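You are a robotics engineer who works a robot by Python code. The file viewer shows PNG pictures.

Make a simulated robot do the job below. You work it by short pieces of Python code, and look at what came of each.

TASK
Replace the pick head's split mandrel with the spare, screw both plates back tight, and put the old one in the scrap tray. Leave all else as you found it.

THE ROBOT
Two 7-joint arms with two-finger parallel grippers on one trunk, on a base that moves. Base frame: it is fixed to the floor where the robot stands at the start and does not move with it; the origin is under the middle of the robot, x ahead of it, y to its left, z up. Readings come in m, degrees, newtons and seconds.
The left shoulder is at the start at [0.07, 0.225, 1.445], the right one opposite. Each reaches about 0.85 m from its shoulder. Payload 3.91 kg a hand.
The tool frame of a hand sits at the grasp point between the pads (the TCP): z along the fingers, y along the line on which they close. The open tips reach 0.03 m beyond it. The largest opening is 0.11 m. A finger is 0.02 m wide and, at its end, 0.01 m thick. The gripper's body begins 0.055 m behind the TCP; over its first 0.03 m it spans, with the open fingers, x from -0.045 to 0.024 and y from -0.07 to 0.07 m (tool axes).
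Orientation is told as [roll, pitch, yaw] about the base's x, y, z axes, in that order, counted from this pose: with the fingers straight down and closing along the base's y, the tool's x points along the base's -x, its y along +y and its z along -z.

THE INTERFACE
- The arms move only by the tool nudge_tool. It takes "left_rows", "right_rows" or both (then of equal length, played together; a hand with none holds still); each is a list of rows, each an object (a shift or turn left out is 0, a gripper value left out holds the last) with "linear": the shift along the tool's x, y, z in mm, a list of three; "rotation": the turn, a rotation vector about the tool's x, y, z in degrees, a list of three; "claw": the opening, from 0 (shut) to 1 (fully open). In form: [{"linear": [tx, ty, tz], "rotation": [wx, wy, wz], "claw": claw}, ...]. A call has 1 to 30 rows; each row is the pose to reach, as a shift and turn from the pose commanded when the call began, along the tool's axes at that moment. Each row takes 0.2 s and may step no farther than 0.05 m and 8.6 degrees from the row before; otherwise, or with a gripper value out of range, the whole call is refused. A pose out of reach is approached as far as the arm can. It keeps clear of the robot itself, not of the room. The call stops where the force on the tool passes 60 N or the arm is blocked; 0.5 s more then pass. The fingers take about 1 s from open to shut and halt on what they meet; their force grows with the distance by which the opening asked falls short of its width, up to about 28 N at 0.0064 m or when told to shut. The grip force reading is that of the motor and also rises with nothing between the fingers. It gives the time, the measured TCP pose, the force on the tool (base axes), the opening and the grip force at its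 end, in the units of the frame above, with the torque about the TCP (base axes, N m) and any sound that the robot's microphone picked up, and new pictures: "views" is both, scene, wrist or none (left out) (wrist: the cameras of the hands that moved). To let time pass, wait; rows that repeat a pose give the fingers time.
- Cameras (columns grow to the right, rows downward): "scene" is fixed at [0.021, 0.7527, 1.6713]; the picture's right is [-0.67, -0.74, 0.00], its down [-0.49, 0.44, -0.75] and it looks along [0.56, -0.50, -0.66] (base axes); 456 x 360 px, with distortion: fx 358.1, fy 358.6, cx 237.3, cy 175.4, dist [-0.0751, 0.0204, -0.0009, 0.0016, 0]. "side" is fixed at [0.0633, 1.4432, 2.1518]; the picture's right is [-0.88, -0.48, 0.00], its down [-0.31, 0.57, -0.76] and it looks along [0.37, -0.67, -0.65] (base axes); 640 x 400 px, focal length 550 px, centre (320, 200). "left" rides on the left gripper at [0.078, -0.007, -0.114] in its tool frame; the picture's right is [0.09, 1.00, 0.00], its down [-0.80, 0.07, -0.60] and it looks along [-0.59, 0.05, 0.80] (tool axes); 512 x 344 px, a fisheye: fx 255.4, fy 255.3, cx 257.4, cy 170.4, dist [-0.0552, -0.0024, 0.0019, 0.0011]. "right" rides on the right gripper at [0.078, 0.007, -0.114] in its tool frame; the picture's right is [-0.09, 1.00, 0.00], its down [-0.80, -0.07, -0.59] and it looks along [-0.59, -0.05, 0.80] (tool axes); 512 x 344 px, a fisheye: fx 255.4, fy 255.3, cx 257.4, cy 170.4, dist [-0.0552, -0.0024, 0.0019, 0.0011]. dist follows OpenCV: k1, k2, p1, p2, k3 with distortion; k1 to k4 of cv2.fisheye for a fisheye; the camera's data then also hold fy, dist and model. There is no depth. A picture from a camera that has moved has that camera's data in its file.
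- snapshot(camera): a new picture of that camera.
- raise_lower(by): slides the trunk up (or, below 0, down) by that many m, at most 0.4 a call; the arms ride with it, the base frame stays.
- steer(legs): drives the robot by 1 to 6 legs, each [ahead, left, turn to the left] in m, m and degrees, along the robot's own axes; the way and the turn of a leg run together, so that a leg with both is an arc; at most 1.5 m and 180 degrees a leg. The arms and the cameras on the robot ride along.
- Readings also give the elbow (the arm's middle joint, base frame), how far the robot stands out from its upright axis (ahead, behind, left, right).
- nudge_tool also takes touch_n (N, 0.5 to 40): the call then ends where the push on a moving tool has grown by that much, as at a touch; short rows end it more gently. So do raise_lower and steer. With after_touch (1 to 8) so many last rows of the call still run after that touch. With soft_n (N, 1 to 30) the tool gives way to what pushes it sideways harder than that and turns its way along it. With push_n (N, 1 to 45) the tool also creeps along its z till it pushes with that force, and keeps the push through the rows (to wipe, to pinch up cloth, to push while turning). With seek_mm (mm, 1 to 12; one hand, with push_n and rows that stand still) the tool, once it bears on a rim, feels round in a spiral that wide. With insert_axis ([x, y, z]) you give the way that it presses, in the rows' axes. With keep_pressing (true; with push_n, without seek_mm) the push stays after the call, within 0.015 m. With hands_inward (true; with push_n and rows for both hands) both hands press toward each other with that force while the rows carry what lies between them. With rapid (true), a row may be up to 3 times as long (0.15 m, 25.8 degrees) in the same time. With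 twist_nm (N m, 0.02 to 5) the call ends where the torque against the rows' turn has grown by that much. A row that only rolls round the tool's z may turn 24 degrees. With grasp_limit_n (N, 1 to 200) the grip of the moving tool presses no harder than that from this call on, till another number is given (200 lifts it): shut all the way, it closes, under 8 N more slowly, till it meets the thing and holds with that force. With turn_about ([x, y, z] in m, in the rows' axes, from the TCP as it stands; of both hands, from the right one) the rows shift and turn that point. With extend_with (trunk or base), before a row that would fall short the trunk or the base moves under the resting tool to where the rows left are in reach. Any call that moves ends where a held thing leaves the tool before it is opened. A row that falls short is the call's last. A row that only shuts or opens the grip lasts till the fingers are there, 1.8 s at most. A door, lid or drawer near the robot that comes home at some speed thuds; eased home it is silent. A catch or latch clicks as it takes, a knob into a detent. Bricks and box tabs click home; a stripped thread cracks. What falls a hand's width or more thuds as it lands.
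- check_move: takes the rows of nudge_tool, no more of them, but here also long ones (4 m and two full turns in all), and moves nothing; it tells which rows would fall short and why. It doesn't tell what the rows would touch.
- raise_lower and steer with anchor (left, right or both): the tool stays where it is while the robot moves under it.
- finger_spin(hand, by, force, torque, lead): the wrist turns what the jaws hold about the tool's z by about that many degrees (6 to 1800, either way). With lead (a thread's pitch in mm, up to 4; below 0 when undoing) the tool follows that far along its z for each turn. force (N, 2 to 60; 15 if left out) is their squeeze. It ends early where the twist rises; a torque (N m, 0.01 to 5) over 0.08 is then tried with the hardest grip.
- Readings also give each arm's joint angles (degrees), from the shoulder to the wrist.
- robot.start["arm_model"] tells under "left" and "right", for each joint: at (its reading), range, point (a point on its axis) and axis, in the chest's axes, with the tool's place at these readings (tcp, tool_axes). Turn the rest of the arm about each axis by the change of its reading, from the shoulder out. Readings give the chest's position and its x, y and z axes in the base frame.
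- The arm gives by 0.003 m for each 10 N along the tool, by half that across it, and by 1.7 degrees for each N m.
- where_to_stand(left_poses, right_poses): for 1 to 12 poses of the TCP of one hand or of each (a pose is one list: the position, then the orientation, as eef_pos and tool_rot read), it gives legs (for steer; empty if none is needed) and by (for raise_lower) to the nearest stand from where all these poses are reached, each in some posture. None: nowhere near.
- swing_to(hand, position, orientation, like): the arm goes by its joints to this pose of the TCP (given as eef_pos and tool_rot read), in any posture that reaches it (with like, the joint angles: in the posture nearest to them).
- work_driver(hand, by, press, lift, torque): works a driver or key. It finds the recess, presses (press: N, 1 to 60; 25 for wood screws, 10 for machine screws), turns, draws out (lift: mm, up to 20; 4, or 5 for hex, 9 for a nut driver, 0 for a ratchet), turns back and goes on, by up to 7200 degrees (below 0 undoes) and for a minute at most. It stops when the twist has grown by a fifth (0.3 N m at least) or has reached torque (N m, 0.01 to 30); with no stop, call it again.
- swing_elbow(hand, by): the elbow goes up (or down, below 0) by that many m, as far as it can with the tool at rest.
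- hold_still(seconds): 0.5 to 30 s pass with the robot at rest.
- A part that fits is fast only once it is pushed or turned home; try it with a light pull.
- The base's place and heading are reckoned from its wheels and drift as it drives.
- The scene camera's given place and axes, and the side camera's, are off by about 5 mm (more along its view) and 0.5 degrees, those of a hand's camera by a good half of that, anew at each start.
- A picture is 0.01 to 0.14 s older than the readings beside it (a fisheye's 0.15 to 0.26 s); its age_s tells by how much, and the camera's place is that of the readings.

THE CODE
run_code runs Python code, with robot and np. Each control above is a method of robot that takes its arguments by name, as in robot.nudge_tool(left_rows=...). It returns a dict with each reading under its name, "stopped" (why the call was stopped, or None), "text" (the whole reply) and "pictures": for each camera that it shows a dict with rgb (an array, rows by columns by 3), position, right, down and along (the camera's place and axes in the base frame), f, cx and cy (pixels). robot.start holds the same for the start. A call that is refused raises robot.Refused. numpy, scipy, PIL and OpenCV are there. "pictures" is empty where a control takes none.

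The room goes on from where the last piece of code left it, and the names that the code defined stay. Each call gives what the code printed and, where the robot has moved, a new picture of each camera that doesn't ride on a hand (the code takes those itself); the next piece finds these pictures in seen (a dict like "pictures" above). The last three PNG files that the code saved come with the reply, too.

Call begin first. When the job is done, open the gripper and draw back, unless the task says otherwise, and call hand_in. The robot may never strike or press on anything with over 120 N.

Request:
begin()

```text
The code runs in /workdir/runs/start0.
time_s: 0.0
left_eef_pos: [0.5002, 0.1608, 1.2023]
left_tool_rot: [0.0, 0.0, -0.1]
left_force: [0.2, -0.1, 0.0]
left_wrist_torque: [-0.02, 0.02, 0.03]
left_grip_width: 0.1098
left_gripper_force: 0.0
left_joint angles: [102.4, 35.9, -102.6, 95.8, -83.7, 9.4, 149.3]
left_elbow: [0.3212, 0.3854, 1.4974]
right_eef_pos: [0.3048, -0.2201, 0.9998]
right_tool_rot: [0.0, 0.1, 0.1]
right_force: [-0.6, -0.1, -0.2]
right_wrist_torque: [0.01, 0.03, 0.02]
right_grip_width: 0.11
right_gripper_force: 0.0
right_joint angles: [-29.4, 0.8, -1.2, 125.3, 0.8, -95.7, 0.6]
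right_elbow: [-0.061, -0.228, 1.1764]
trunk travel left (down, up): [-0.94, 0.0]
robot x, y, heading: [0.0042, 0.0046, -0.2]
stands out: [0.551, 0.265, 0.458, 0.29]
chest position: [0.0046, 0.0004, 1.4463]
chest axes: [[1.0, 0.0, -0.003], [0.0, 1.0, -0.0003], [0.003, 0.0003, 1.0]]
at 0 s; pictures: scene, side
```

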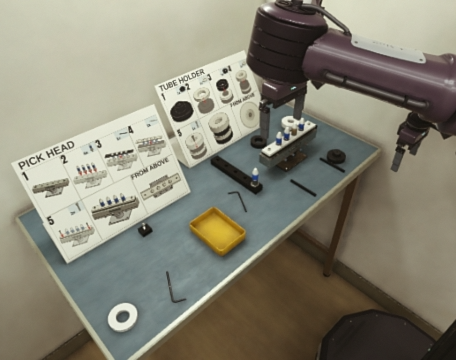

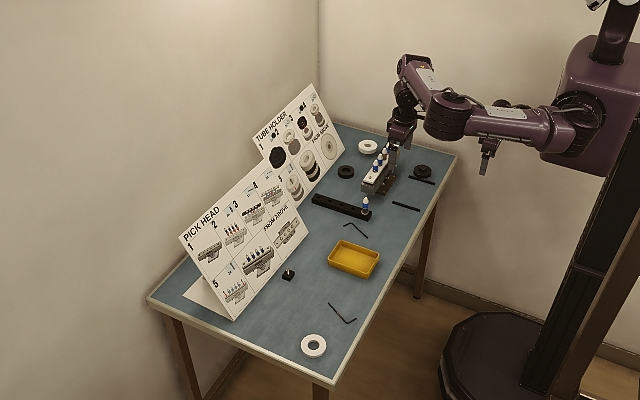

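```python
from PIL import Image
import cv2, json
print(robot.start.keys())
print({k:(v if k!='rgb' else v.shape) for k,v in robot.start['pictures']['scene'].items()})
print(robot.start['arm_model'])
def save(p,name,s=2,crop=None):
    a=p['rgb'] if isinstance(p,dict) else p
    if crop: a=a[crop[1]:crop[3],crop[0]:crop[2]]
    im=Image.fromarray(a); im=im.resize((int(im.width*s),int(im.height*s)),Image.LANCZOS); im.save(name)
r=robot.snapshot(camera='left'); print(r.keys()); print(r['text'])
L=r['pictures']['left']; save(L,'l.png')
print({k:(v if k!='rgb' else v.shape) for k,v in L.items()})
r=robot.snapshot(camera='right'); R=r['pictures']['right']; save(R,'r.png')
save(robot.start['pictures']['scene'],'s.png',3)
```

```text
dict_keys(['stopped', 'text', 'time_s', 'left_eef_pos', 'left_tool_rot', 'left_force', 'left_wrist_torque', 'left_grip_width', 'left_gripper_force', 'left_joint angles', 'left_elbow', 'right_eef_pos', 'right_tool_rot', 'right_force', 'right_wrist_torque', 'right_grip_width', 'right_gripper_force', 'right_joint angles', 'right_elbow', 'trunk travel left (down, up)', 'robot x, y, heading', 'stands out', 'chest position', 'chest axes', 'pictures', 'arm_model'])
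{'position': array([0.021 , 0.7527, 1.6713]), 'right': array([-0.6712, -0.7413,  0.    ]), 'down': array([-0.4912,  0.4447, -0.749 ]), 'along': array([ 0.5552, -0.5027, -0.6626]), 'f': 358.1, 'cx': 237.3, 'cy': 175.4, 'fy': 358.6, 'dist': array([-0.0751,  0.0204, -0.0009,  0.0016,  0.    ]), 'model': 'radial', 'age_s': 0.12, 'rgb': (360, 456, 3)}
{'left': {'at': [102.44, 35.88, -102.59, 95.75, -83.72, 9.38, 149.29], 'range': [[-66.0, 170.0], [-23.0, 147.0], [-147.0, 147.0], [2.0, 144.0], [-84.0, 84.0], [-115.0, 115.0], [-172.0, 172.0]], 'point': [[0.0657, 0.1546, 0.0004], [0.0657, 0.2246, 0.0004], [0.1369, 0.2774, 0.0164], [0.315, 0.3846, 0.0518], [0.4812, 0.1537, 0.0251], [0.492, 0.16, -0.0488], [0.4923, 0.16, -0.1038]], 'axis': [[0.0, -1.0, -0.0003], [-0.2184, -0.0003, 0.9759], [-0.7907, -0.5861, -0.1771], [0.0884, 0.1769, -0.9802], [-0.8474, -0.5039, -0.1674], [-0.5107, 0.8598, -0.0025], [-0.0051, -0.0002, 1.0]], 'slides': [False, False, False, False, False, False, False], 'tcp': [0.493, 0.16, -0.2388], 'tool_axes': [[-1.0, 0.0001, -0.0051], [0.0001, 1.0, 0.0002], [0.0051, 0.0002, -1.0]]}, 'right': {'at': [-29.4, 0.76, -1.19, 125.25, 0.78, -95.74, 0.64], 'range': [[-66.0, 170.0], [-23.0, 147.0], [-147.0, 147.0], [2.0, 144.0], [-84.0, 84.0], [-115.0, 115.0], [-172.0, 172.0]], 'point': [[0.0657, -0.1554, 0.0003], [0.0657, -0.2254, 0.0003], [0.0217, -0.2266, -0.0782], [-0.0633, -0.2289, -0.2712], [0.2221, -0.2218, -0.2612], [0.2967, -0.221, -0.2534], [0.2969, -0.221, -0.3084]], 'axis': [[0.0, -1.0, -0.0003], [-0.8727, -0.0001, 0.4883], [-0.4883, -0.0131, -0.8726], [0.0247, -0.9997, 0.0012], [0.1048, 0.0014, -0.9945], [0.0111, -0.9999, -0.0002], [0.0048, 0.0003, -1.0]], 'slides': [False, False, False, False, False, False, False], 'tcp': [0.2976, -0.221, -0.4434], 'tool_axes':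 [[-1.0, 0.0, -0.0048], [0.0, 1.0, 0.0003], [0.0048, 0.0003, -1.0]]}}
dict_keys(['stopped', 'text', 'taken', 'pictures'])
taken
{'position': array([0.4203, 0.1544, 1.3159]), 'right': array([-8.830e-02,  9.961e-01, -3.000e-04]), 'down': array([0.8005, 0.0712, 0.5951]), 'along': array([ 0.5928,  0.0523, -0.8037]), 'f': 255.4, 'cx': 257.4, 'cy': 170.4, 'fy': 255.3, 'dist': array([-0.0552, -0.0024,  0.0019,  0.0011]), 'model': 'fisheye', 'age_s': 0.205, 'rgb': (344, 512, 3)}
at 0 s; pictures: l.png, r.png, s.png
```

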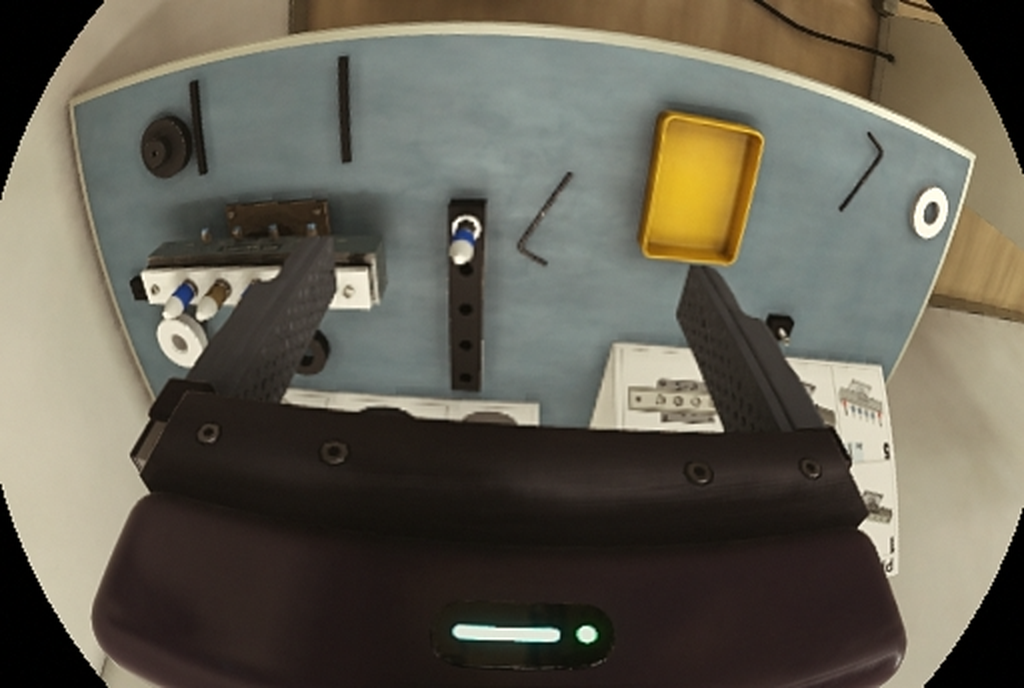

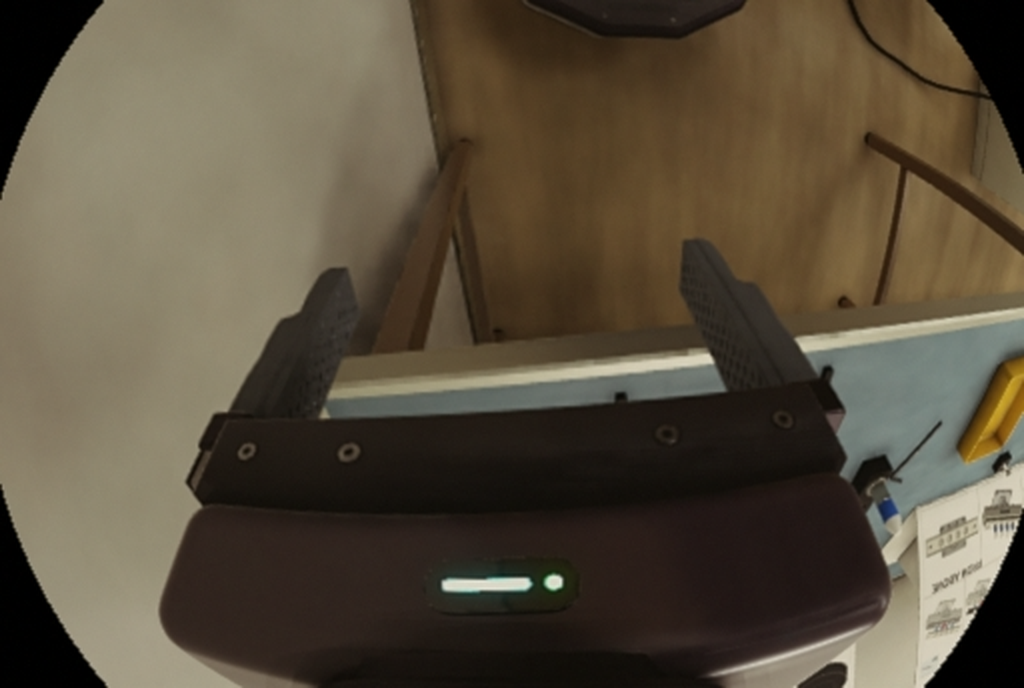

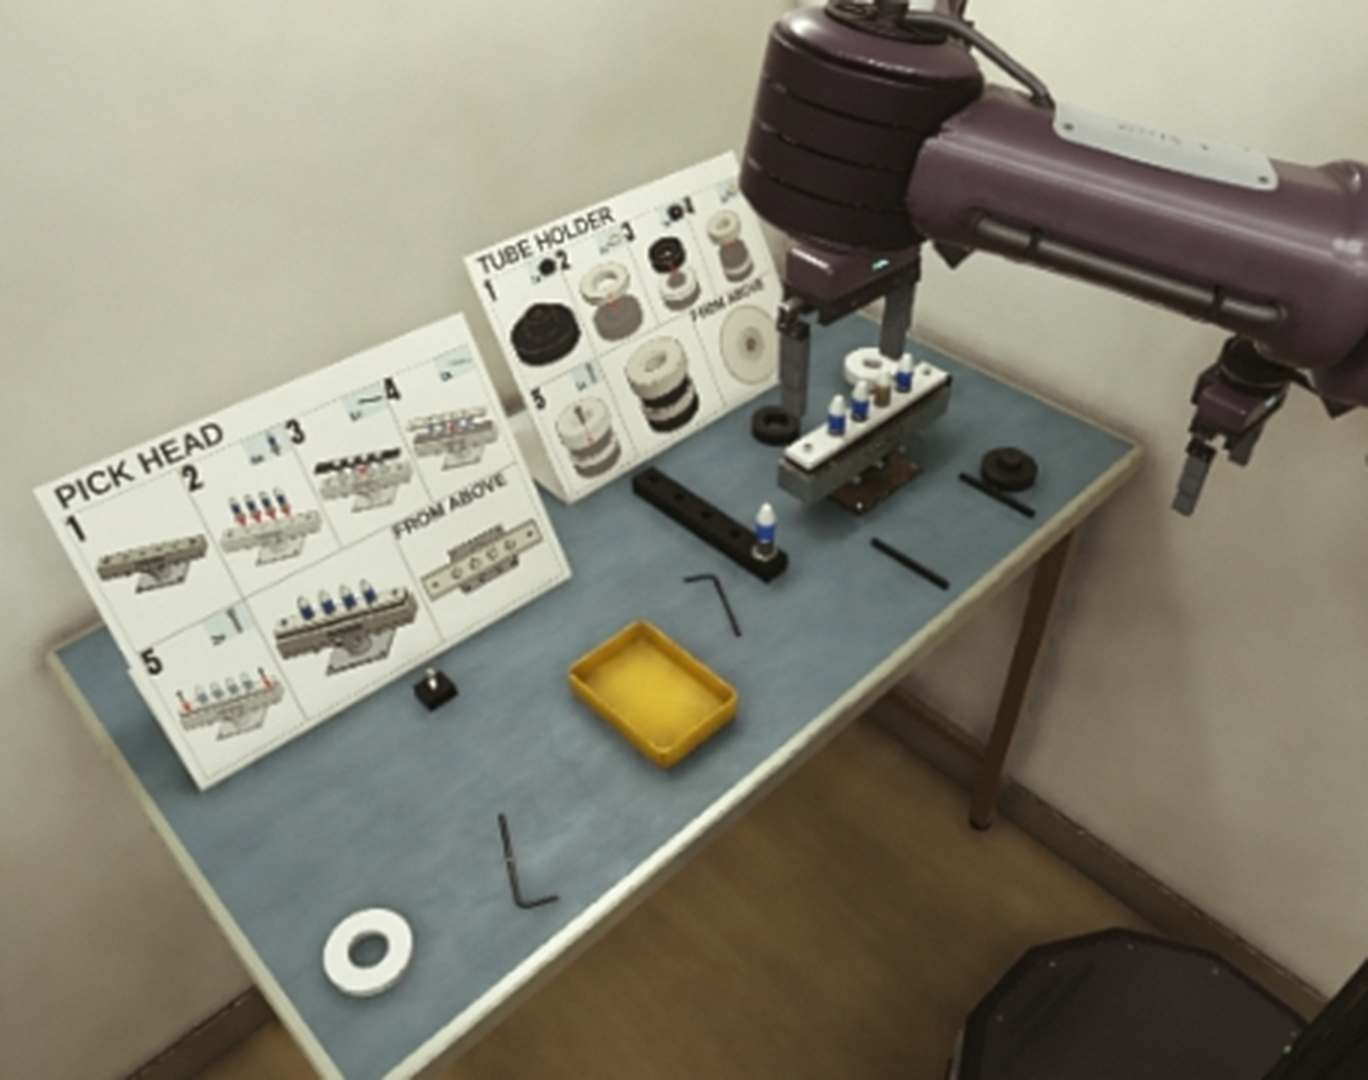

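```python
from scipy.spatial.transform import Rotation as Rot
from scipy.optimize import least_squares
R0=np.diag([-1.,1,-1])
def Rm(rpy): return Rot.from_euler('xyz',rpy,degrees=True).as_matrix()@R0
def rpy(Rmat): return Rot.from_matrix(Rmat@R0.T).as_euler('xyz',degrees=True)
def camR(p): return np.stack([p['right'],p['down'],p['along']],1)
def proj(p,X):
    X=np.atleast_2d(np.array(X,float)); Rc=camR(p)
    c=(X-p['position'])@np.linalg.inv(Rc).T
    fy=p.get('fy',p['f']); m=p.get('model'); d=p.get('dist')
    if m=='fisheye':
        r=np.hypot(c[:,0],c[:,1])+1e-12; th=np.arctan2(r,c[:,2])
        td=th*(1+d[0]*th**2+d[1]*th**4+d[2]*th**6+d[3]*th**8)
        x=c[:,0]/r*td; y=c[:,1]/r*td
    else:
        x=c[:,0]/c[:,2]; y=c[:,1]/c[:,2]
        if d is not None:
            r2=x*x+y*y; k=1+d[0]*r2+d[1]*r2**2+d[4]*r2**3
            x,y=x*k+2*d[2]*x*y+d[3]*(r2+2*x*x), y*k+d[2]*(r2+2*y*y)+2*d[3]*x*y
    return np.stack([x*p['f']+p['cx'],y*fy+p['cy']],1)
def ray(p,uv):
    fy=p.get('fy',p['f']); m=p.get('model'); d=p.get('dist')
    x=(uv[0]-p['cx'])/p['f']; y=(uv[1]-p['cy'])/fy
    if m=='fisheye':
        td=np.hypot(x,y)+1e-12; th=td
        for i in range(30): th=td/(1+d[0]*th**2+d[1]*th**4+d[2]*th**6+d[3]*th**8)
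        c=np.array([x/td*np.sin(th),y/td*np.sin(th),np.cos(th)])
    elif d is not None:
        u=cv2.undistortPoints(np.array([[[x,y]]],float),np.eye(3),np.array(d))[0,0]; c=np.array([u[0],u[1],1])
    else: c=np.array([x,y,1])
    v=camR(p)@c; return v/np.linalg.norm(v)
def onz(p,uv,z):
    v=ray(p,uv); return p['position']+v*(z-p['position'][2])/v[2]
def tri(obs):
    A=np.zeros((3,3)); b=np.zeros(3)
    for p,uv in obs:
        v=ray(p,uv); M=np.eye(3)-np.outer(v,v); A+=M; b+=M@p['position']
    X=np.linalg.solve(A,b)
    return X,[np.round(proj(p,X)[0]-uv,1).tolist() for p,uv in obs]
np.set_printoptions(precision=4,suppress=True,linewidth=160)
S0=robot.start['pictures']['scene']; D0=robot.start['pictures']['side']; L0=L
print({k:(v if k!='rgb' else v.shape) for k,v in D0.items()})
for n,a,b,c in [('ring',(368/3,951/3),(313.5,345),(930/2,212/2)),('spare tip',(767/3,505/3),(365,197),(461/2,260/2)),('keybend',(715/3,577/3),(353,224),(520/2,246/2)),('screwL',(808/3,447/3),(369,182),(349/2,292/2)),('screwR',(928/3,371/3),(388,152),(155/2,290/2)),('rod end',(947/3,587/3),(420,210),(344/2,57/2))]:
    print(n,tri([(S0,a),(D0,b),(L0,c)]), tri([(S0,a),(L0,c)]))
save(D0,'d.png',4,(170,70,470,390))
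```

```text
{'position': array([0.0633, 1.4432, 2.1518]), 'right': array([-0.876 , -0.4823,  0.    ]), 'down': array([-0.3122,  0.5672, -0.7621]), 'along': array([ 0.3675, -0.6676, -0.6475]), 'f': 549.5, 'cx': 320.0, 'cy': 200.0, 'age_s': 0.098, 'rgb': (400, 640, 3)}
ring (array([0.5044, 0.6788, 0.8722]), [[1.4, -3.5], [-0.0, 2.8], [0.7, -0.0]]) (array([0.5057, 0.6854, 0.8631]), [[-0.4, -0.4], [-0.1, -0.5]])
spare tip (array([0.6147, 0.1297, 0.9508]), [[1.9, -2.2], [-0.5, 2.4], [1.1, 1.2]]) (array([0.6234, 0.127 , 0.9335]), [[0.4, 0.3], [0.2, 0.8]])
keybend (array([0.6354, 0.1817, 0.8642]), [[2.3, -1.9], [-1.8, 1.3], [1.6, -1.0]]) (array([0.6478, 0.1799, 0.845 ]), [[0.1, 0.1], [0.1, 0.3]])
screwL (array([0.6484, 0.0335, 0.9493]), [[1.7, 0.1], [-1.5, -0.7], [1.9, -1.1]]) (array([0.6602, 0.0262, 0.9378]), [[0.5, 0.3], [0.3, 1.0]])
screwR (array([ 0.6778, -0.2175,  0.9196]), [[1.5, 1.2], [-0.4, -2.2], [2.9, 0.1]]) (array([ 0.6832, -0.2245,  0.9184]), [[1.6, 0.1], [1.6, 1.8]])
rod end (array([0.4549, 0.0101, 0.8694]), [[2.4, -2.4], [-1.0, 2.0], [1.8, 0.4]]) (array([0.4593, 0.0042, 0.8513]), [[1.7, 0.0], [1.7, 1.9]])
at 0 s; pictures: d.png
```

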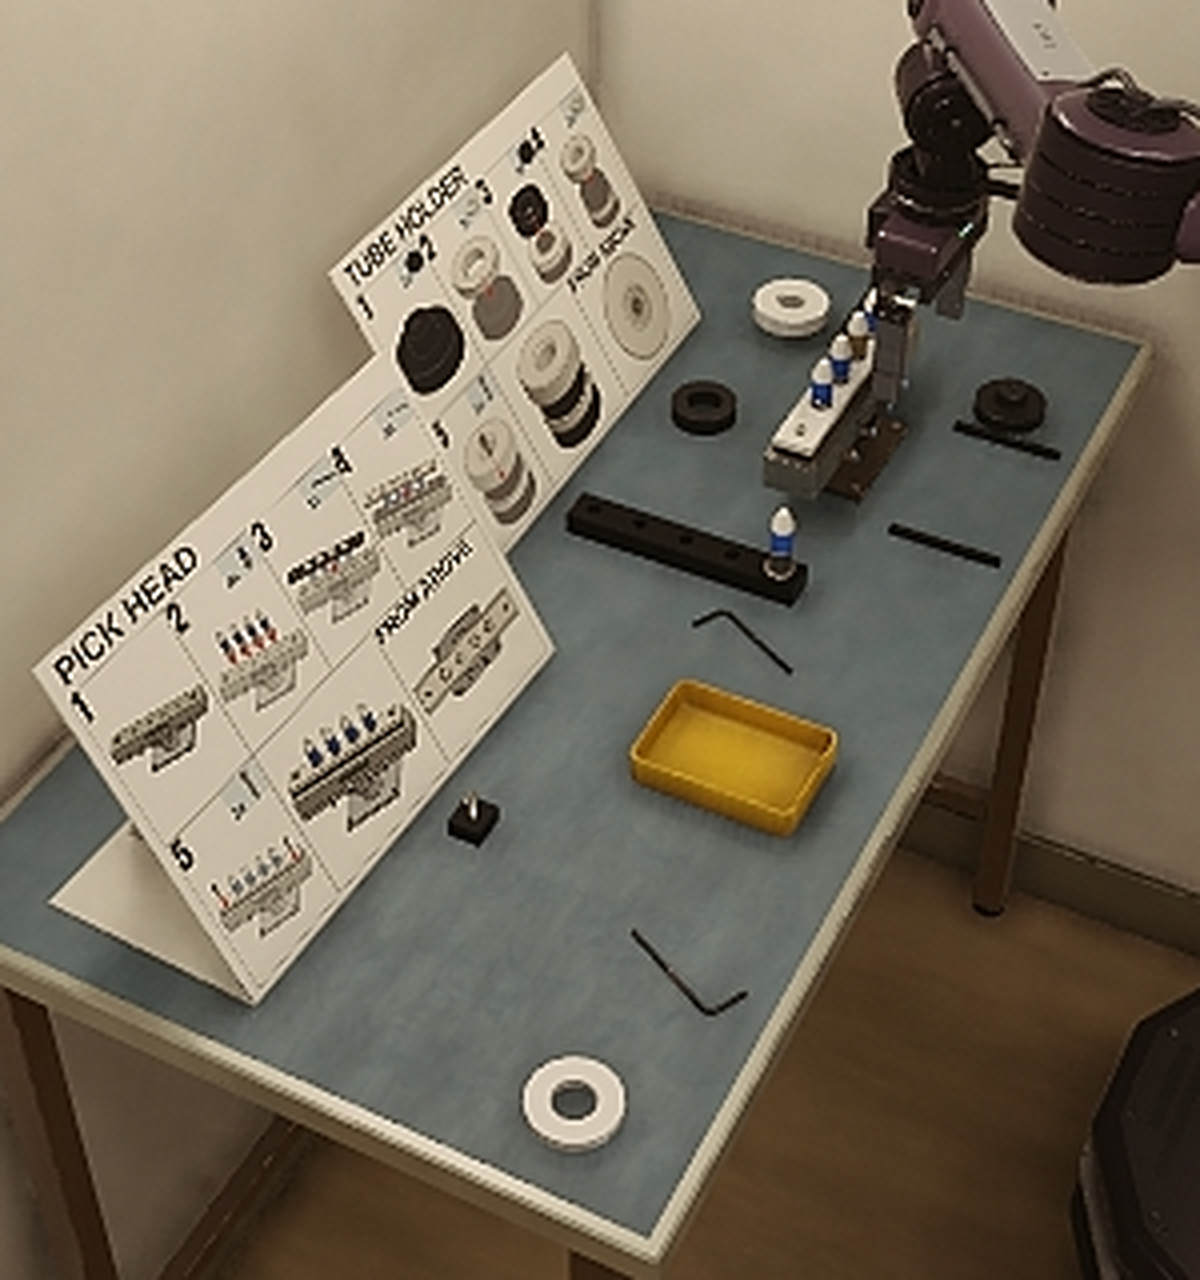

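```python
ST=dict(robot.start)
def upd(r):
    global ST
    for k,v in r.items():
        if k not in('pictures',): ST[k]=v
    return r
def pose(h): return np.array(ST[h+'_eef_pos'],float),Rm(ST[h+'_tool_rot'])
def show(h,r=None):
    r=r or ST
    print(h,'t',r.get('time_s'),'pos',r[h+'_eef_pos'],'rot',r[h+'_tool_rot'],'F',r[h+'_force'],'T',r[h+'_wrist_torque'],'w',r[h+'_grip_width'],'gf',r[h+'_gripper_force'],'stop',r.get('stopped'))
def mkrows(h,p1,R1=None,claw=None,step=0.03,astep=6.,nmin=1):
    p0,Rr=pose(h)
    if R1 is None: R1=Rr
    d=Rr.T@(np.array(p1,float)-p0); w=Rot.from_matrix(Rr.T@R1).as_rotvec(degrees=True)
    n=int(max(nmin,np.ceil(np.linalg.norm(d)/step),np.ceil(np.linalg.norm(w)/astep)))
    rows=[]
    for i in range(1,n+1):
        row={'linear':(d*1000*i/n).tolist(),'rotation':(w*i/n).tolist()}
        if claw is not None: row['claw']=claw
        rows.append(row)
    return rows
def nudge(h,rows,**kw):
    r=upd(robot.nudge_tool(**{h+'_rows':rows},**kw)); return r
def go(h,p1,R1=None,claw=None,step=0.03,astep=6.,quiet=False,**kw):
    if R1 is not None and np.array(R1).shape==(3,): R1=Rm(R1)
    for it in range(6):
        rows=mkrows(h,p1,R1,claw,step,astep)
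        r=nudge(h,rows[:30],**kw)
        if len(rows)<=30 or r['stopped']: break
    if not quiet: show(h,r)
    return r
def chk(h,p1,R1=None):
    if R1 is not None and np.array(R1).shape==(3,): R1=Rm(R1)
    rows=mkrows(h,p1,R1,step=0.05,astep=10)
    r=robot.check_move(**{h+'_rows':rows[:30]}); print(r['text']); return r
PICS={}
def snap(c,name=None):
    p=robot.snapshot(camera=c)['pictures'][c]
    if name: PICS[name]=p
    return p
def virt(p,target,fov=40,size=(1000,750),up=(0,0,1)):
    a=np.array(target,float)-p['position']; a/=np.linalg.norm(a)
    r=np.cross(a,up); r/=np.linalg.norm(r); d=np.cross(a,r)
    f=size[0]/2/np.tan(np.radians(fov/2))
    u,v=np.meshgrid(np.arange(size[0])-size[0]/2,np.arange(size[1])-size[1]/2)
    X=p['position']+(a[None]+u.reshape(-1,1)/f*r+v.reshape(-1,1)/f*d)
    m=proj(p,X).astype(np.float32).reshape(size[1],size[0],2)
    img=cv2.remap(p['rgb'],m[...,0],m[...,1],cv2.INTER_CUBIC)
    return dict(rgb=img,position=p['position'],right=r,down=d,along=a,f=f,cx=size[0]/2,cy=size[1]/2)
for n,a,b in [('TL',(33/3,488/3),(170+33/4,70+668/4)),('TR',(462/3,313/3),(170+440/4,70+410/4)),('BL',(199/3,792/3),(170+253/4,70+1003/4)),('BR',(571/3,577/3),(170+556/4,70+650/4)),('TL2',(464/3,255/3),(170+329/4,70+272/4)),('TR2',(733/3,151/3),(170+568/4,70+53/4))]:
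    print(n,tri([(S0,a),(D0,b)]),onz(S0,a,0.85))
```

```text
TL (array([0.8862, 0.7183, 1.1362]), [[0.3, -3.5], [0.4, 3.3]]) [1.3275 0.7073 0.85  ]
TR (array([0.7917, 0.362 , 1.1719]), [[-1.4, 4.6], [0.5, -4.3]]) [1.3184 0.0843 0.85  ]
BL (array([0.7354, 0.723 , 0.8818]), [[-0.2, -3.5], [1.1, 3.1]]) [0.7526 0.7262 0.85  ]
BR (array([0.7235, 0.3158, 0.8909]), [[0.1, -2.6], [0.5, 2.5]]) [0.7507 0.3007 0.85  ]
TL2 (array([0.9779, 0.2422, 1.1384]), [[0.7, -2.4], [-0.3, 2.4]]) [ 1.476  -0.0179  0.85  ]
TR2 (array([ 0.9849, -0.162 ,  1.1414]), [[1.2, -2.6], [-0.9, 2.7]]) [ 1.4912 -0.6328  0.85  ]
at 0 s; pictures: none, as the robot has not moved
```

```python
r=chk('left',[0.68,0.52,1.13],[0,-35,0])
print({k:v for k,v in r.items() if k!='text'})
```

```text
every row is in reach
{'stopped': None, 'every row is in reach': '', 'pictures': {}}
at 0 s; pictures: scene, side
```

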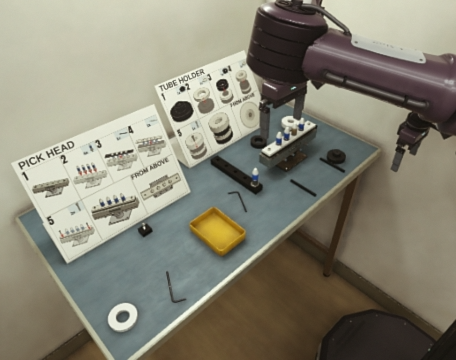

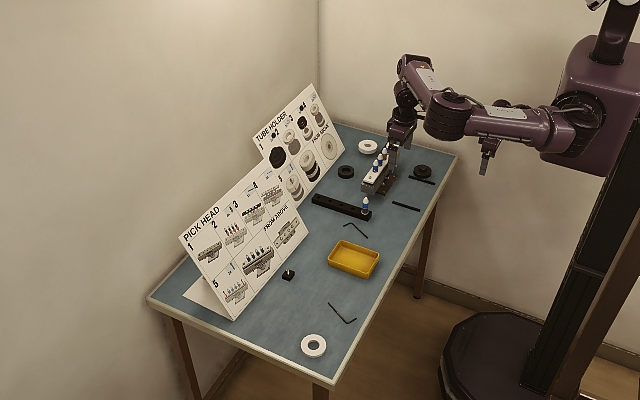

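```python
r=go('left',[0.68,0.52,1.13],[0,-40,0])
print(r['text'])
p=snap('left','card1')
save(p['rgb'][::-1,::-1],'l.png',2)
save(virt(p,[0.82,0.51,0.99],90,(1400,1000)),'v.png',1)
```

```text
left t 4.0 pos [0.6785, 0.5219, 1.1304] rot [0.2, -40.0, -0.3] F [-0.3, 0.1, -1.2] T [-0.01, 0.03, 0.01] w 0.1098 gf 0.1 stop None
time_s: 4.0
left_eef_pos: [0.6785, 0.5219, 1.1304]
left_tool_rot: [0.2, -40.0, -0.3]
left_force: [-0.3, 0.1, -1.2]
left_wrist_torque: [-0.01, 0.03, 0.01]
left_grip_width: 0.1098
left_gripper_force: 0.1
left_joint angles: [88.0, 59.4, -112.5, 58.2, -28.0, 7.8, 98.2]
left_elbow: [0.2358, 0.4738, 1.4326]
right_eef_pos: [0.303, -0.2195, 1.0002]
right_tool_rot: [-0.1, 0.1, 0.1]
right_force: [-0.3, 0.4, 0.1]
right_wrist_torque: [0.02, 0.0, -0.01]
right_grip_width: 0.11
right_gripper_force: 0.1
right_joint angles: [-29.4, 0.5, -0.9, 125.1, 0.1, -95.7, 0.9]
right_elbow: [-0.06, -0.226, 1.1738]
left joints allow a turn about the tool's z of: [290.0, -350.0]
trunk travel left (down, up): [-0.94, 0.0]
robot x, y, heading: [0.0042, 0.0046, -0.2]
stands out: [0.706, 0.265, 0.592, 0.289]
chest position: [0.0043, 0.0022, 1.4458]
chest axes: [[1.0, 0.0, -0.0029], [0.0, 1.0, -0.0015], [0.0029, 0.0015, 1.0]]
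at 4 s; pictures: scene, side, l.png, v.png
```

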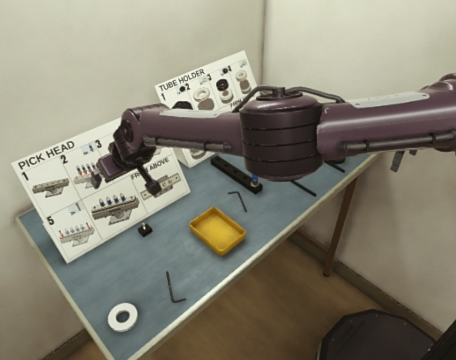

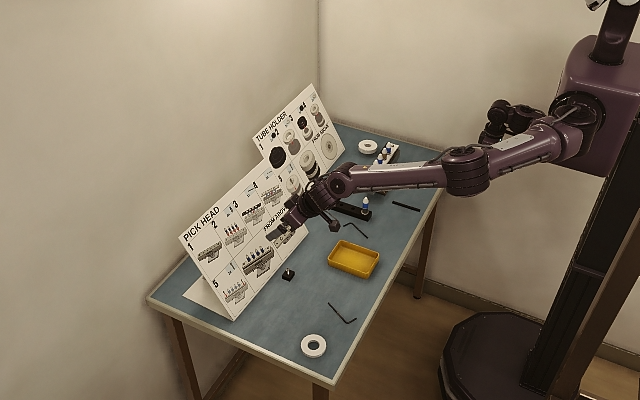

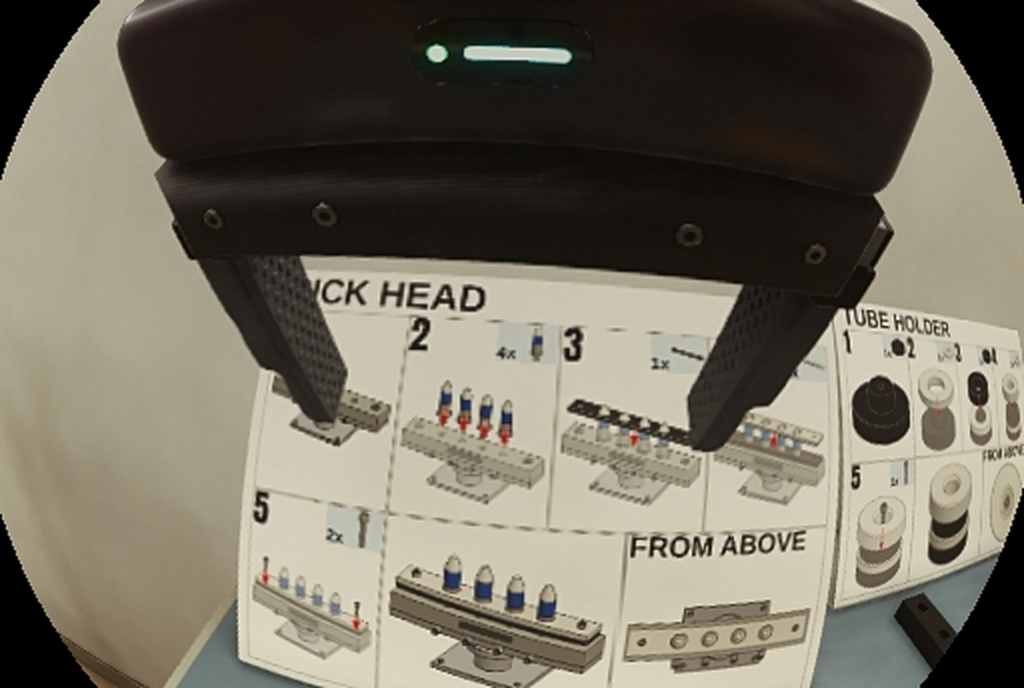

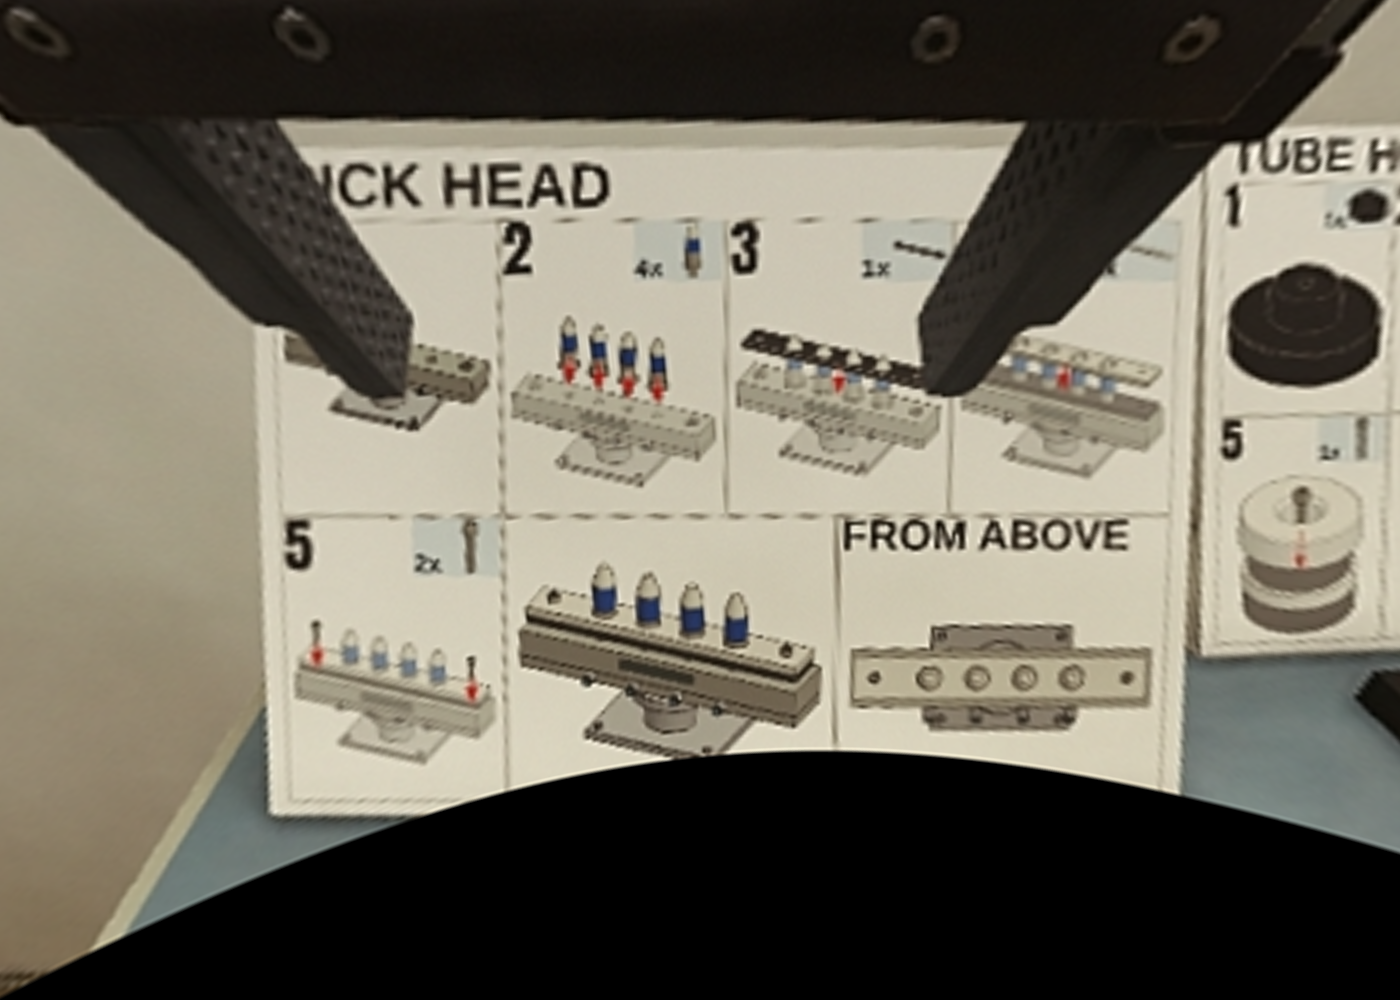

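```python
def ortho(p,z,xr,yr,res=0.0005):
    # top view: up = +x, left = +y
    xs=np.arange(xr[1],xr[0],-res); ys=np.arange(yr[1],yr[0],-res)
    Y,X=np.meshgrid(ys,xs); P=np.stack([X.ravel(),Y.ravel(),np.full(X.size,z)],1)
    m=proj(p,P).astype(np.float32).reshape(X.shape+(2,))
    return cv2.remap(p['rgb'],m[...,0],m[...,1],cv2.INTER_CUBIC)
def grid(img,xr,yr,res,g=0.02,col=(255,60,60)):
    img=img.copy()
    for x in np.arange(np.ceil(xr[0]/g-1e-9)*g,xr[1],g):
        v=int(round((xr[1]-x)/res)); cv2.line(img,(0,v),(12,v),col,1); cv2.putText(img,'%.3f'%x,(14,v+4),cv2.FONT_HERSHEY_SIMPLEX,0.4,col,1)
        for y in np.arange(np.ceil(yr[0]/g-1e-9)*g,yr[1],g):
            u=int(round((yr[1]-y)/res)); cv2.drawMarker(img,(u,v),col,cv2.MARKER_CROSS,5,1)
    for y in np.arange(np.ceil(yr[0]/g-1e-9)*g,yr[1],g):
        u=int(round((yr[1]-y)/res)); cv2.putText(img,'%.3f'%y,(u-20,12),cv2.FONT_HERSHEY_SIMPLEX,0.4,col,1)
    return img
def sortho(p,z,xr,yr,res,name,g=0.02):
    Image.fromarray(grid(ortho(p,z,xr,yr,res),xr,yr,res,g)).save(name)
go('left',[0.55,0.55,1.1],[0,0,0])
go('left',[0.53,0.56,0.96],[0,0,0])
p=snap('left','key2'); save(p['rgb'][::-1,::-1],'a.png',2)
go('left',[0.60,0.40,1.06],[0,0,0])
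go('left',[0.62,0.22,1.02],[0,0,0])
p=snap('left','key1'); save(p['rgb'][::-1,::-1],'b.png',2)
```

```text
left t 6.4 pos [0.55, 0.5472, 1.1008] rot [-0.1, 0.0, 0.2] F [-0.2, 1.6, -0.2] T [0.0, 0.04, -0.01] w 0.1098 gf 0.1 stop None
left t 8.2 pos [0.5279, 0.5603, 0.9603] rot [-0.1, 0.0, 0.2] F [1.1, 0.4, -1.0] T [0.0, 0.01, -0.01] w 0.1098 gf 0.0 stop None
left t 10.7 pos [0.6001, 0.3988, 1.0581] rot [0.2, 0.0, -0.2] F [1.4, 0.4, 0.2] T [0.01, 0.04, -0.01] w 0.1098 gf 0.1 stop None
left t 13.2 pos [0.6217, 0.2193, 1.0201] rot [0.2, 0.0, -0.1] F [0.0, 0.0, 0.2] T [-0.03, -0.02, 0.01] w 0.1098 gf 0.1 stop None
at 13 s; pictures: scene, side, a.png, b.png
```

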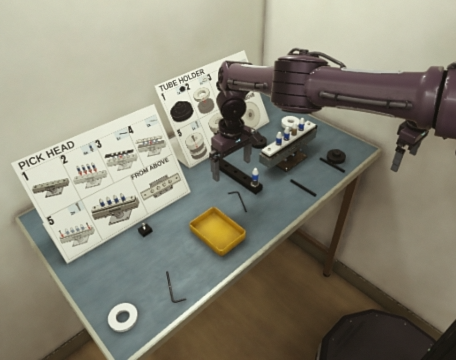

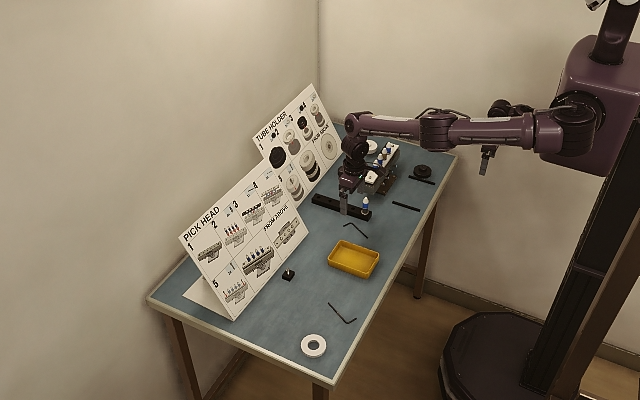

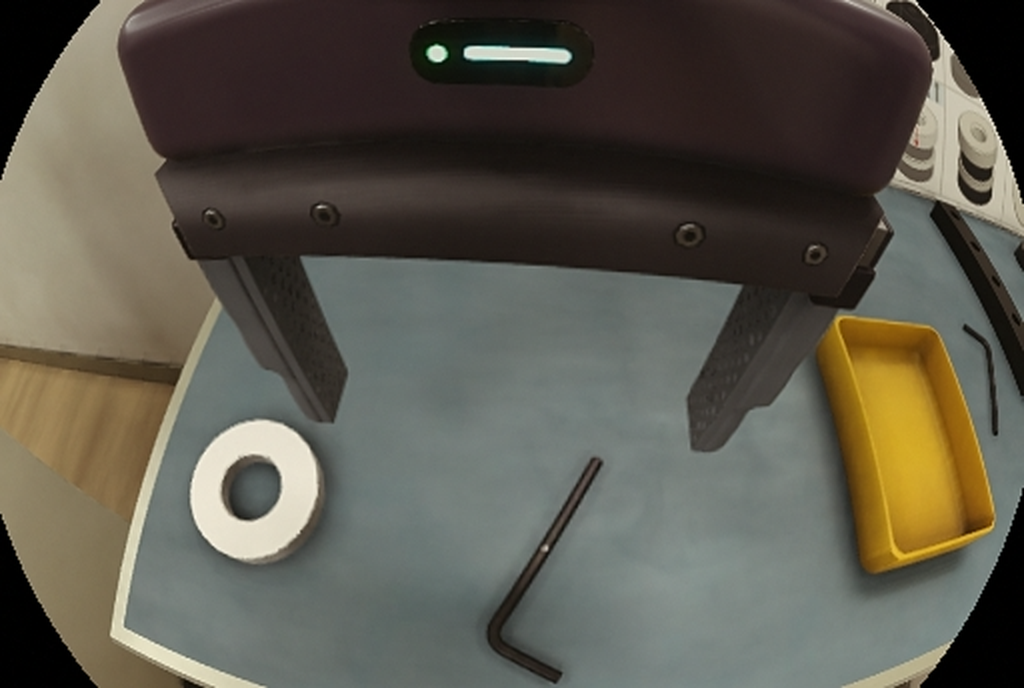

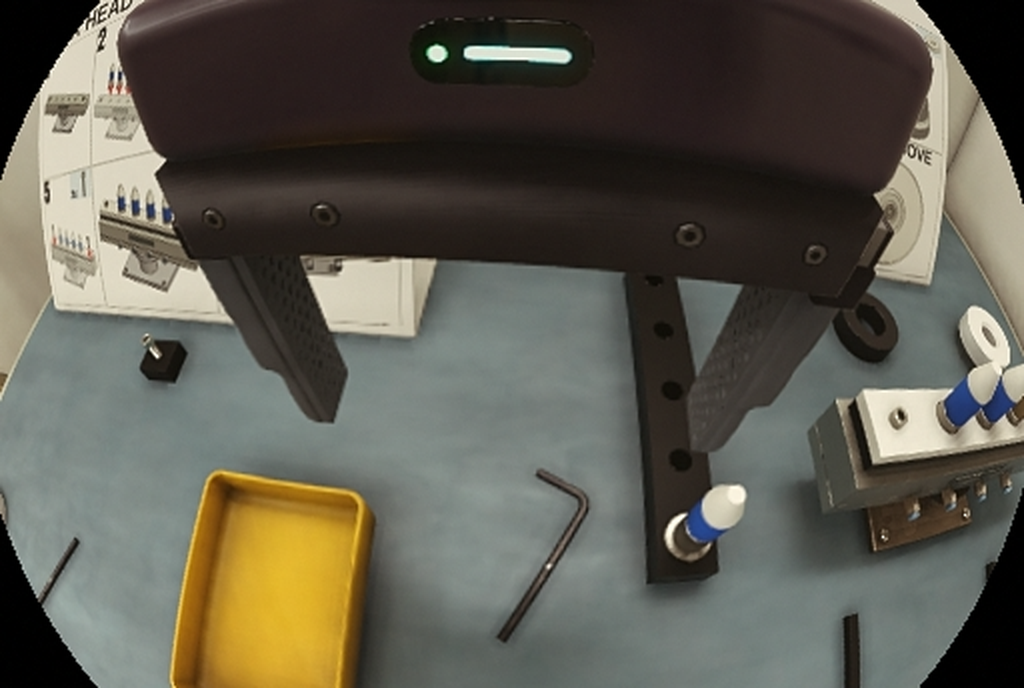

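```python
go('left',[0.66,0.03,1.06],[0,0,0])
p=snap('left','h1'); save(p['rgb'][::-1,::-1],'a.png',2)
go('left',[0.68,-0.09,1.06],[0,0,0])
p=snap('left','h2'); save(p['rgb'][::-1,::-1],'b.png',2)
go('left',[0.69,-0.2,1.06],[0,0,0])
p=snap('left','h3'); save(p['rgb'][::-1,::-1],'c.png',2)
print(ST['left_joint angles'])
```

```text
left t 18.3 pos [0.6612, 0.0318, 1.0636] rot [-0.4, -0.1, 0.3] F [0.4, -0.4, 0.3] T [0.0, 0.01, -0.02] w 0.1098 gf 0.1 stop None
left t 19.2 pos [0.6672, -0.0, 1.0603] rot [-0.2, 0.0, 0.4] F [-0.4, 0.3, 0.9] T [-0.03, -0.02, 0.0] w 0.1098 gf 0.1 stop None
left t 19.9 pos [0.665, -0.0021, 1.062] rot [-0.3, 0.2, -0.1] F [0.3, 0.0, 0.5] T [-0.03, 0.01, 0.03] w 0.1098 gf 0.0 stop None
[71.2, -19.7, -6.6, 1.5, -1.1, -73.5, 21.7]
at 20 s; pictures: scene, side, a.png, b.png, c.png
```

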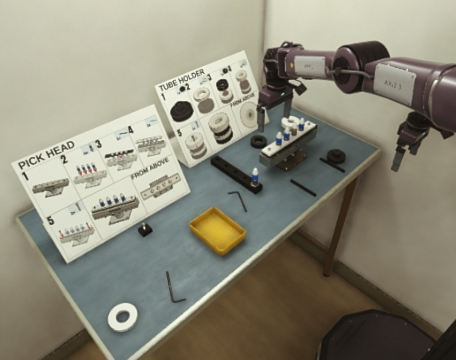

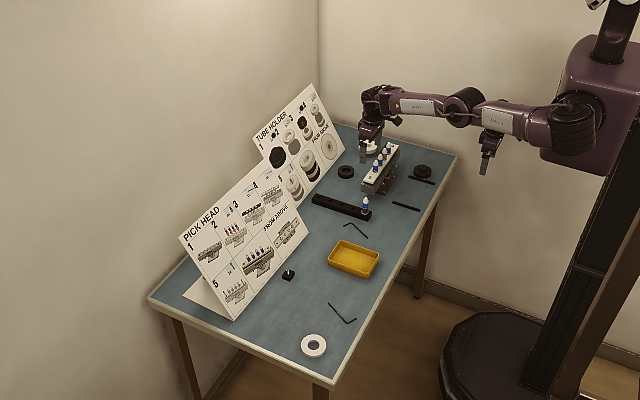

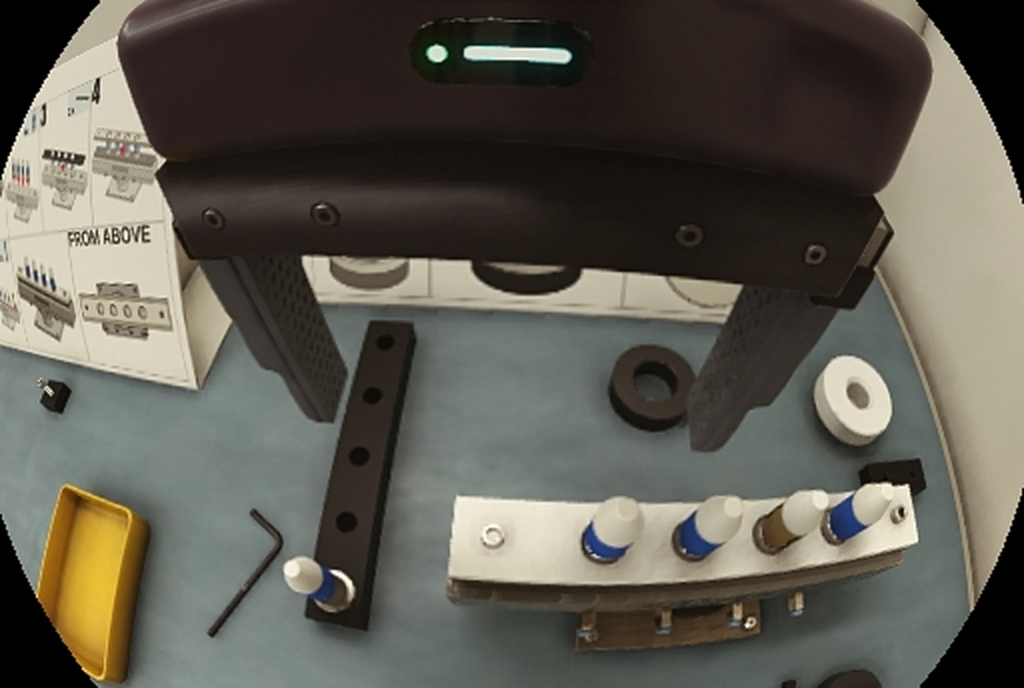

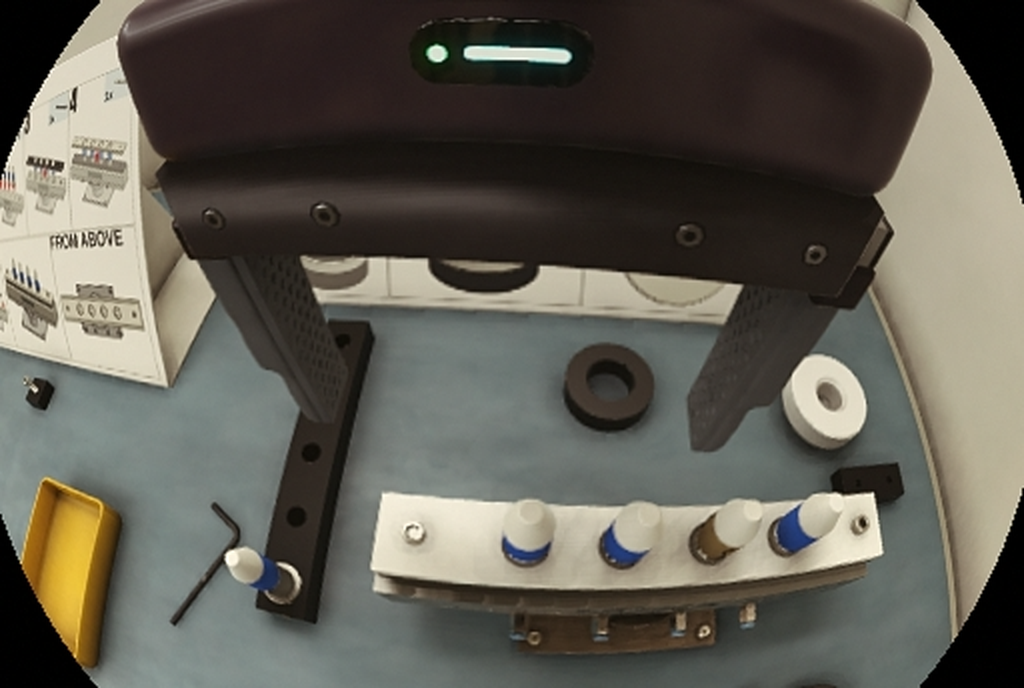

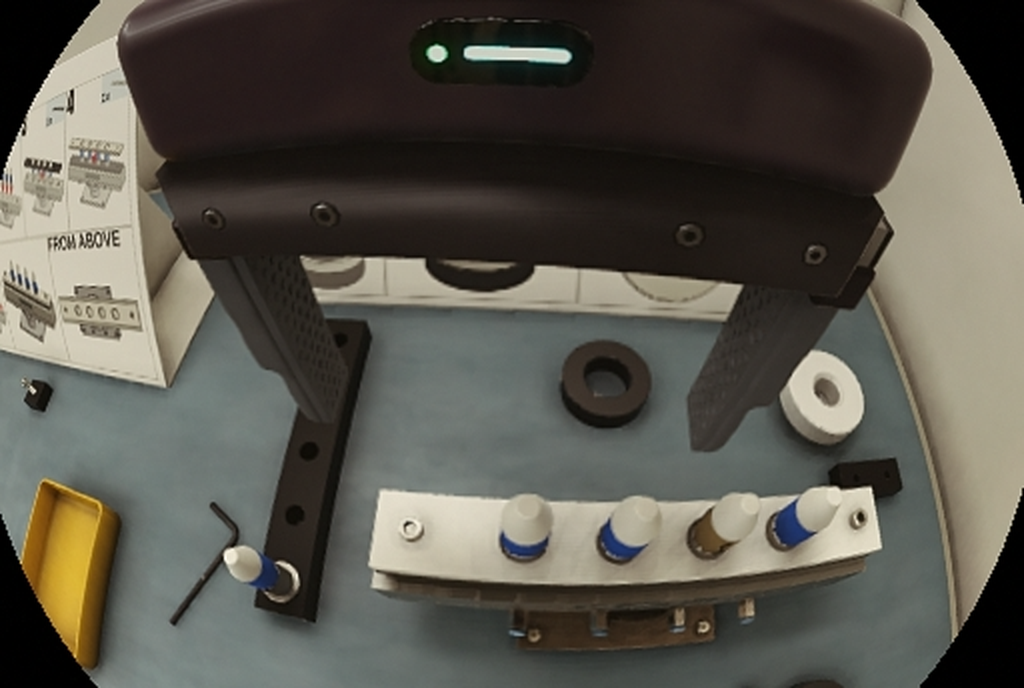

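```python
go('left',[0.55,0.15,1.15],[0,0,0])
print(ST['left_joint angles'],ST['left_elbow'])
for n,uv,z in [('wall1',(1020/3,838/3),0),('wall2',(1280/3,1040/3),0),('wall3',(880/3,720/3),0),('leg',(980/3,827/3),0),('FR',(1143/3,446/3),0.85),('front',(385/3,1078/3),0.85),('BL',(48/3,652/3),0.85),('BR',(860/3,312/3),0.85)]:
    print(n,onz(S0,uv,z))
for n,uv,z in [('wall1',(420,303),0),('wall2',(470,322),0),('wall3',(630,384),0),('FR',(458,156),0.85),('FL',(333,385),0.85),('leg',(417,298),0)]:
    print(n,onz(D0,uv,z))
sortho(PICS['key1'],0.853,(0.53,0.70),(0.12,0.29),0.0002,'a.png')
sortho(PICS['key2'],0.853,(0.42,0.59),(0.48,0.65),0.0002,'b.png')
sortho(PICS['h2'],0.945,(0.58,0.76),(-0.28,0.08),0.0003,'c.png')
```

```text
left t 22.9 pos [0.6019, 0.0804, 1.1075] rot [-0.2, -0.4, 0.2] F [0.2, -0.1, -0.2] T [0.0, 0.0, 0.01] w 0.1098 gf 0.0 stop None
[49.7, -16.7, 20.3, 46.5, -84.8, -115.9, 83.1] [0.3042, 0.1426, 1.2705]
wall1 [ 0.431  -0.3594 -0.    ]
wall2 [-0.0675 -0.3597  0.    ]
wall3 [ 0.7768 -0.3752  0.    ]
leg [ 0.4939 -0.325   0.    ]
FR [ 0.4546 -0.3807  0.85  ]
front [0.4142 0.725  0.85  ]
BL [1.0285 0.7789 0.85  ]
BR [ 0.9184 -0.3585  0.85  ]
wall1 [ 0.4705 -0.3239  0.    ]
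wall2 [ 0.2189 -0.3308  0.    ]
wall3 [-0.4879 -0.3441  0.    ]
FR [ 0.4462 -0.4083  0.85  ]
FL [0.4113 0.7404 0.85  ]
leg [ 0.495  -0.3465  0.    ]
at 23 s; pictures: scene, side, a.png, b.png, c.png
```

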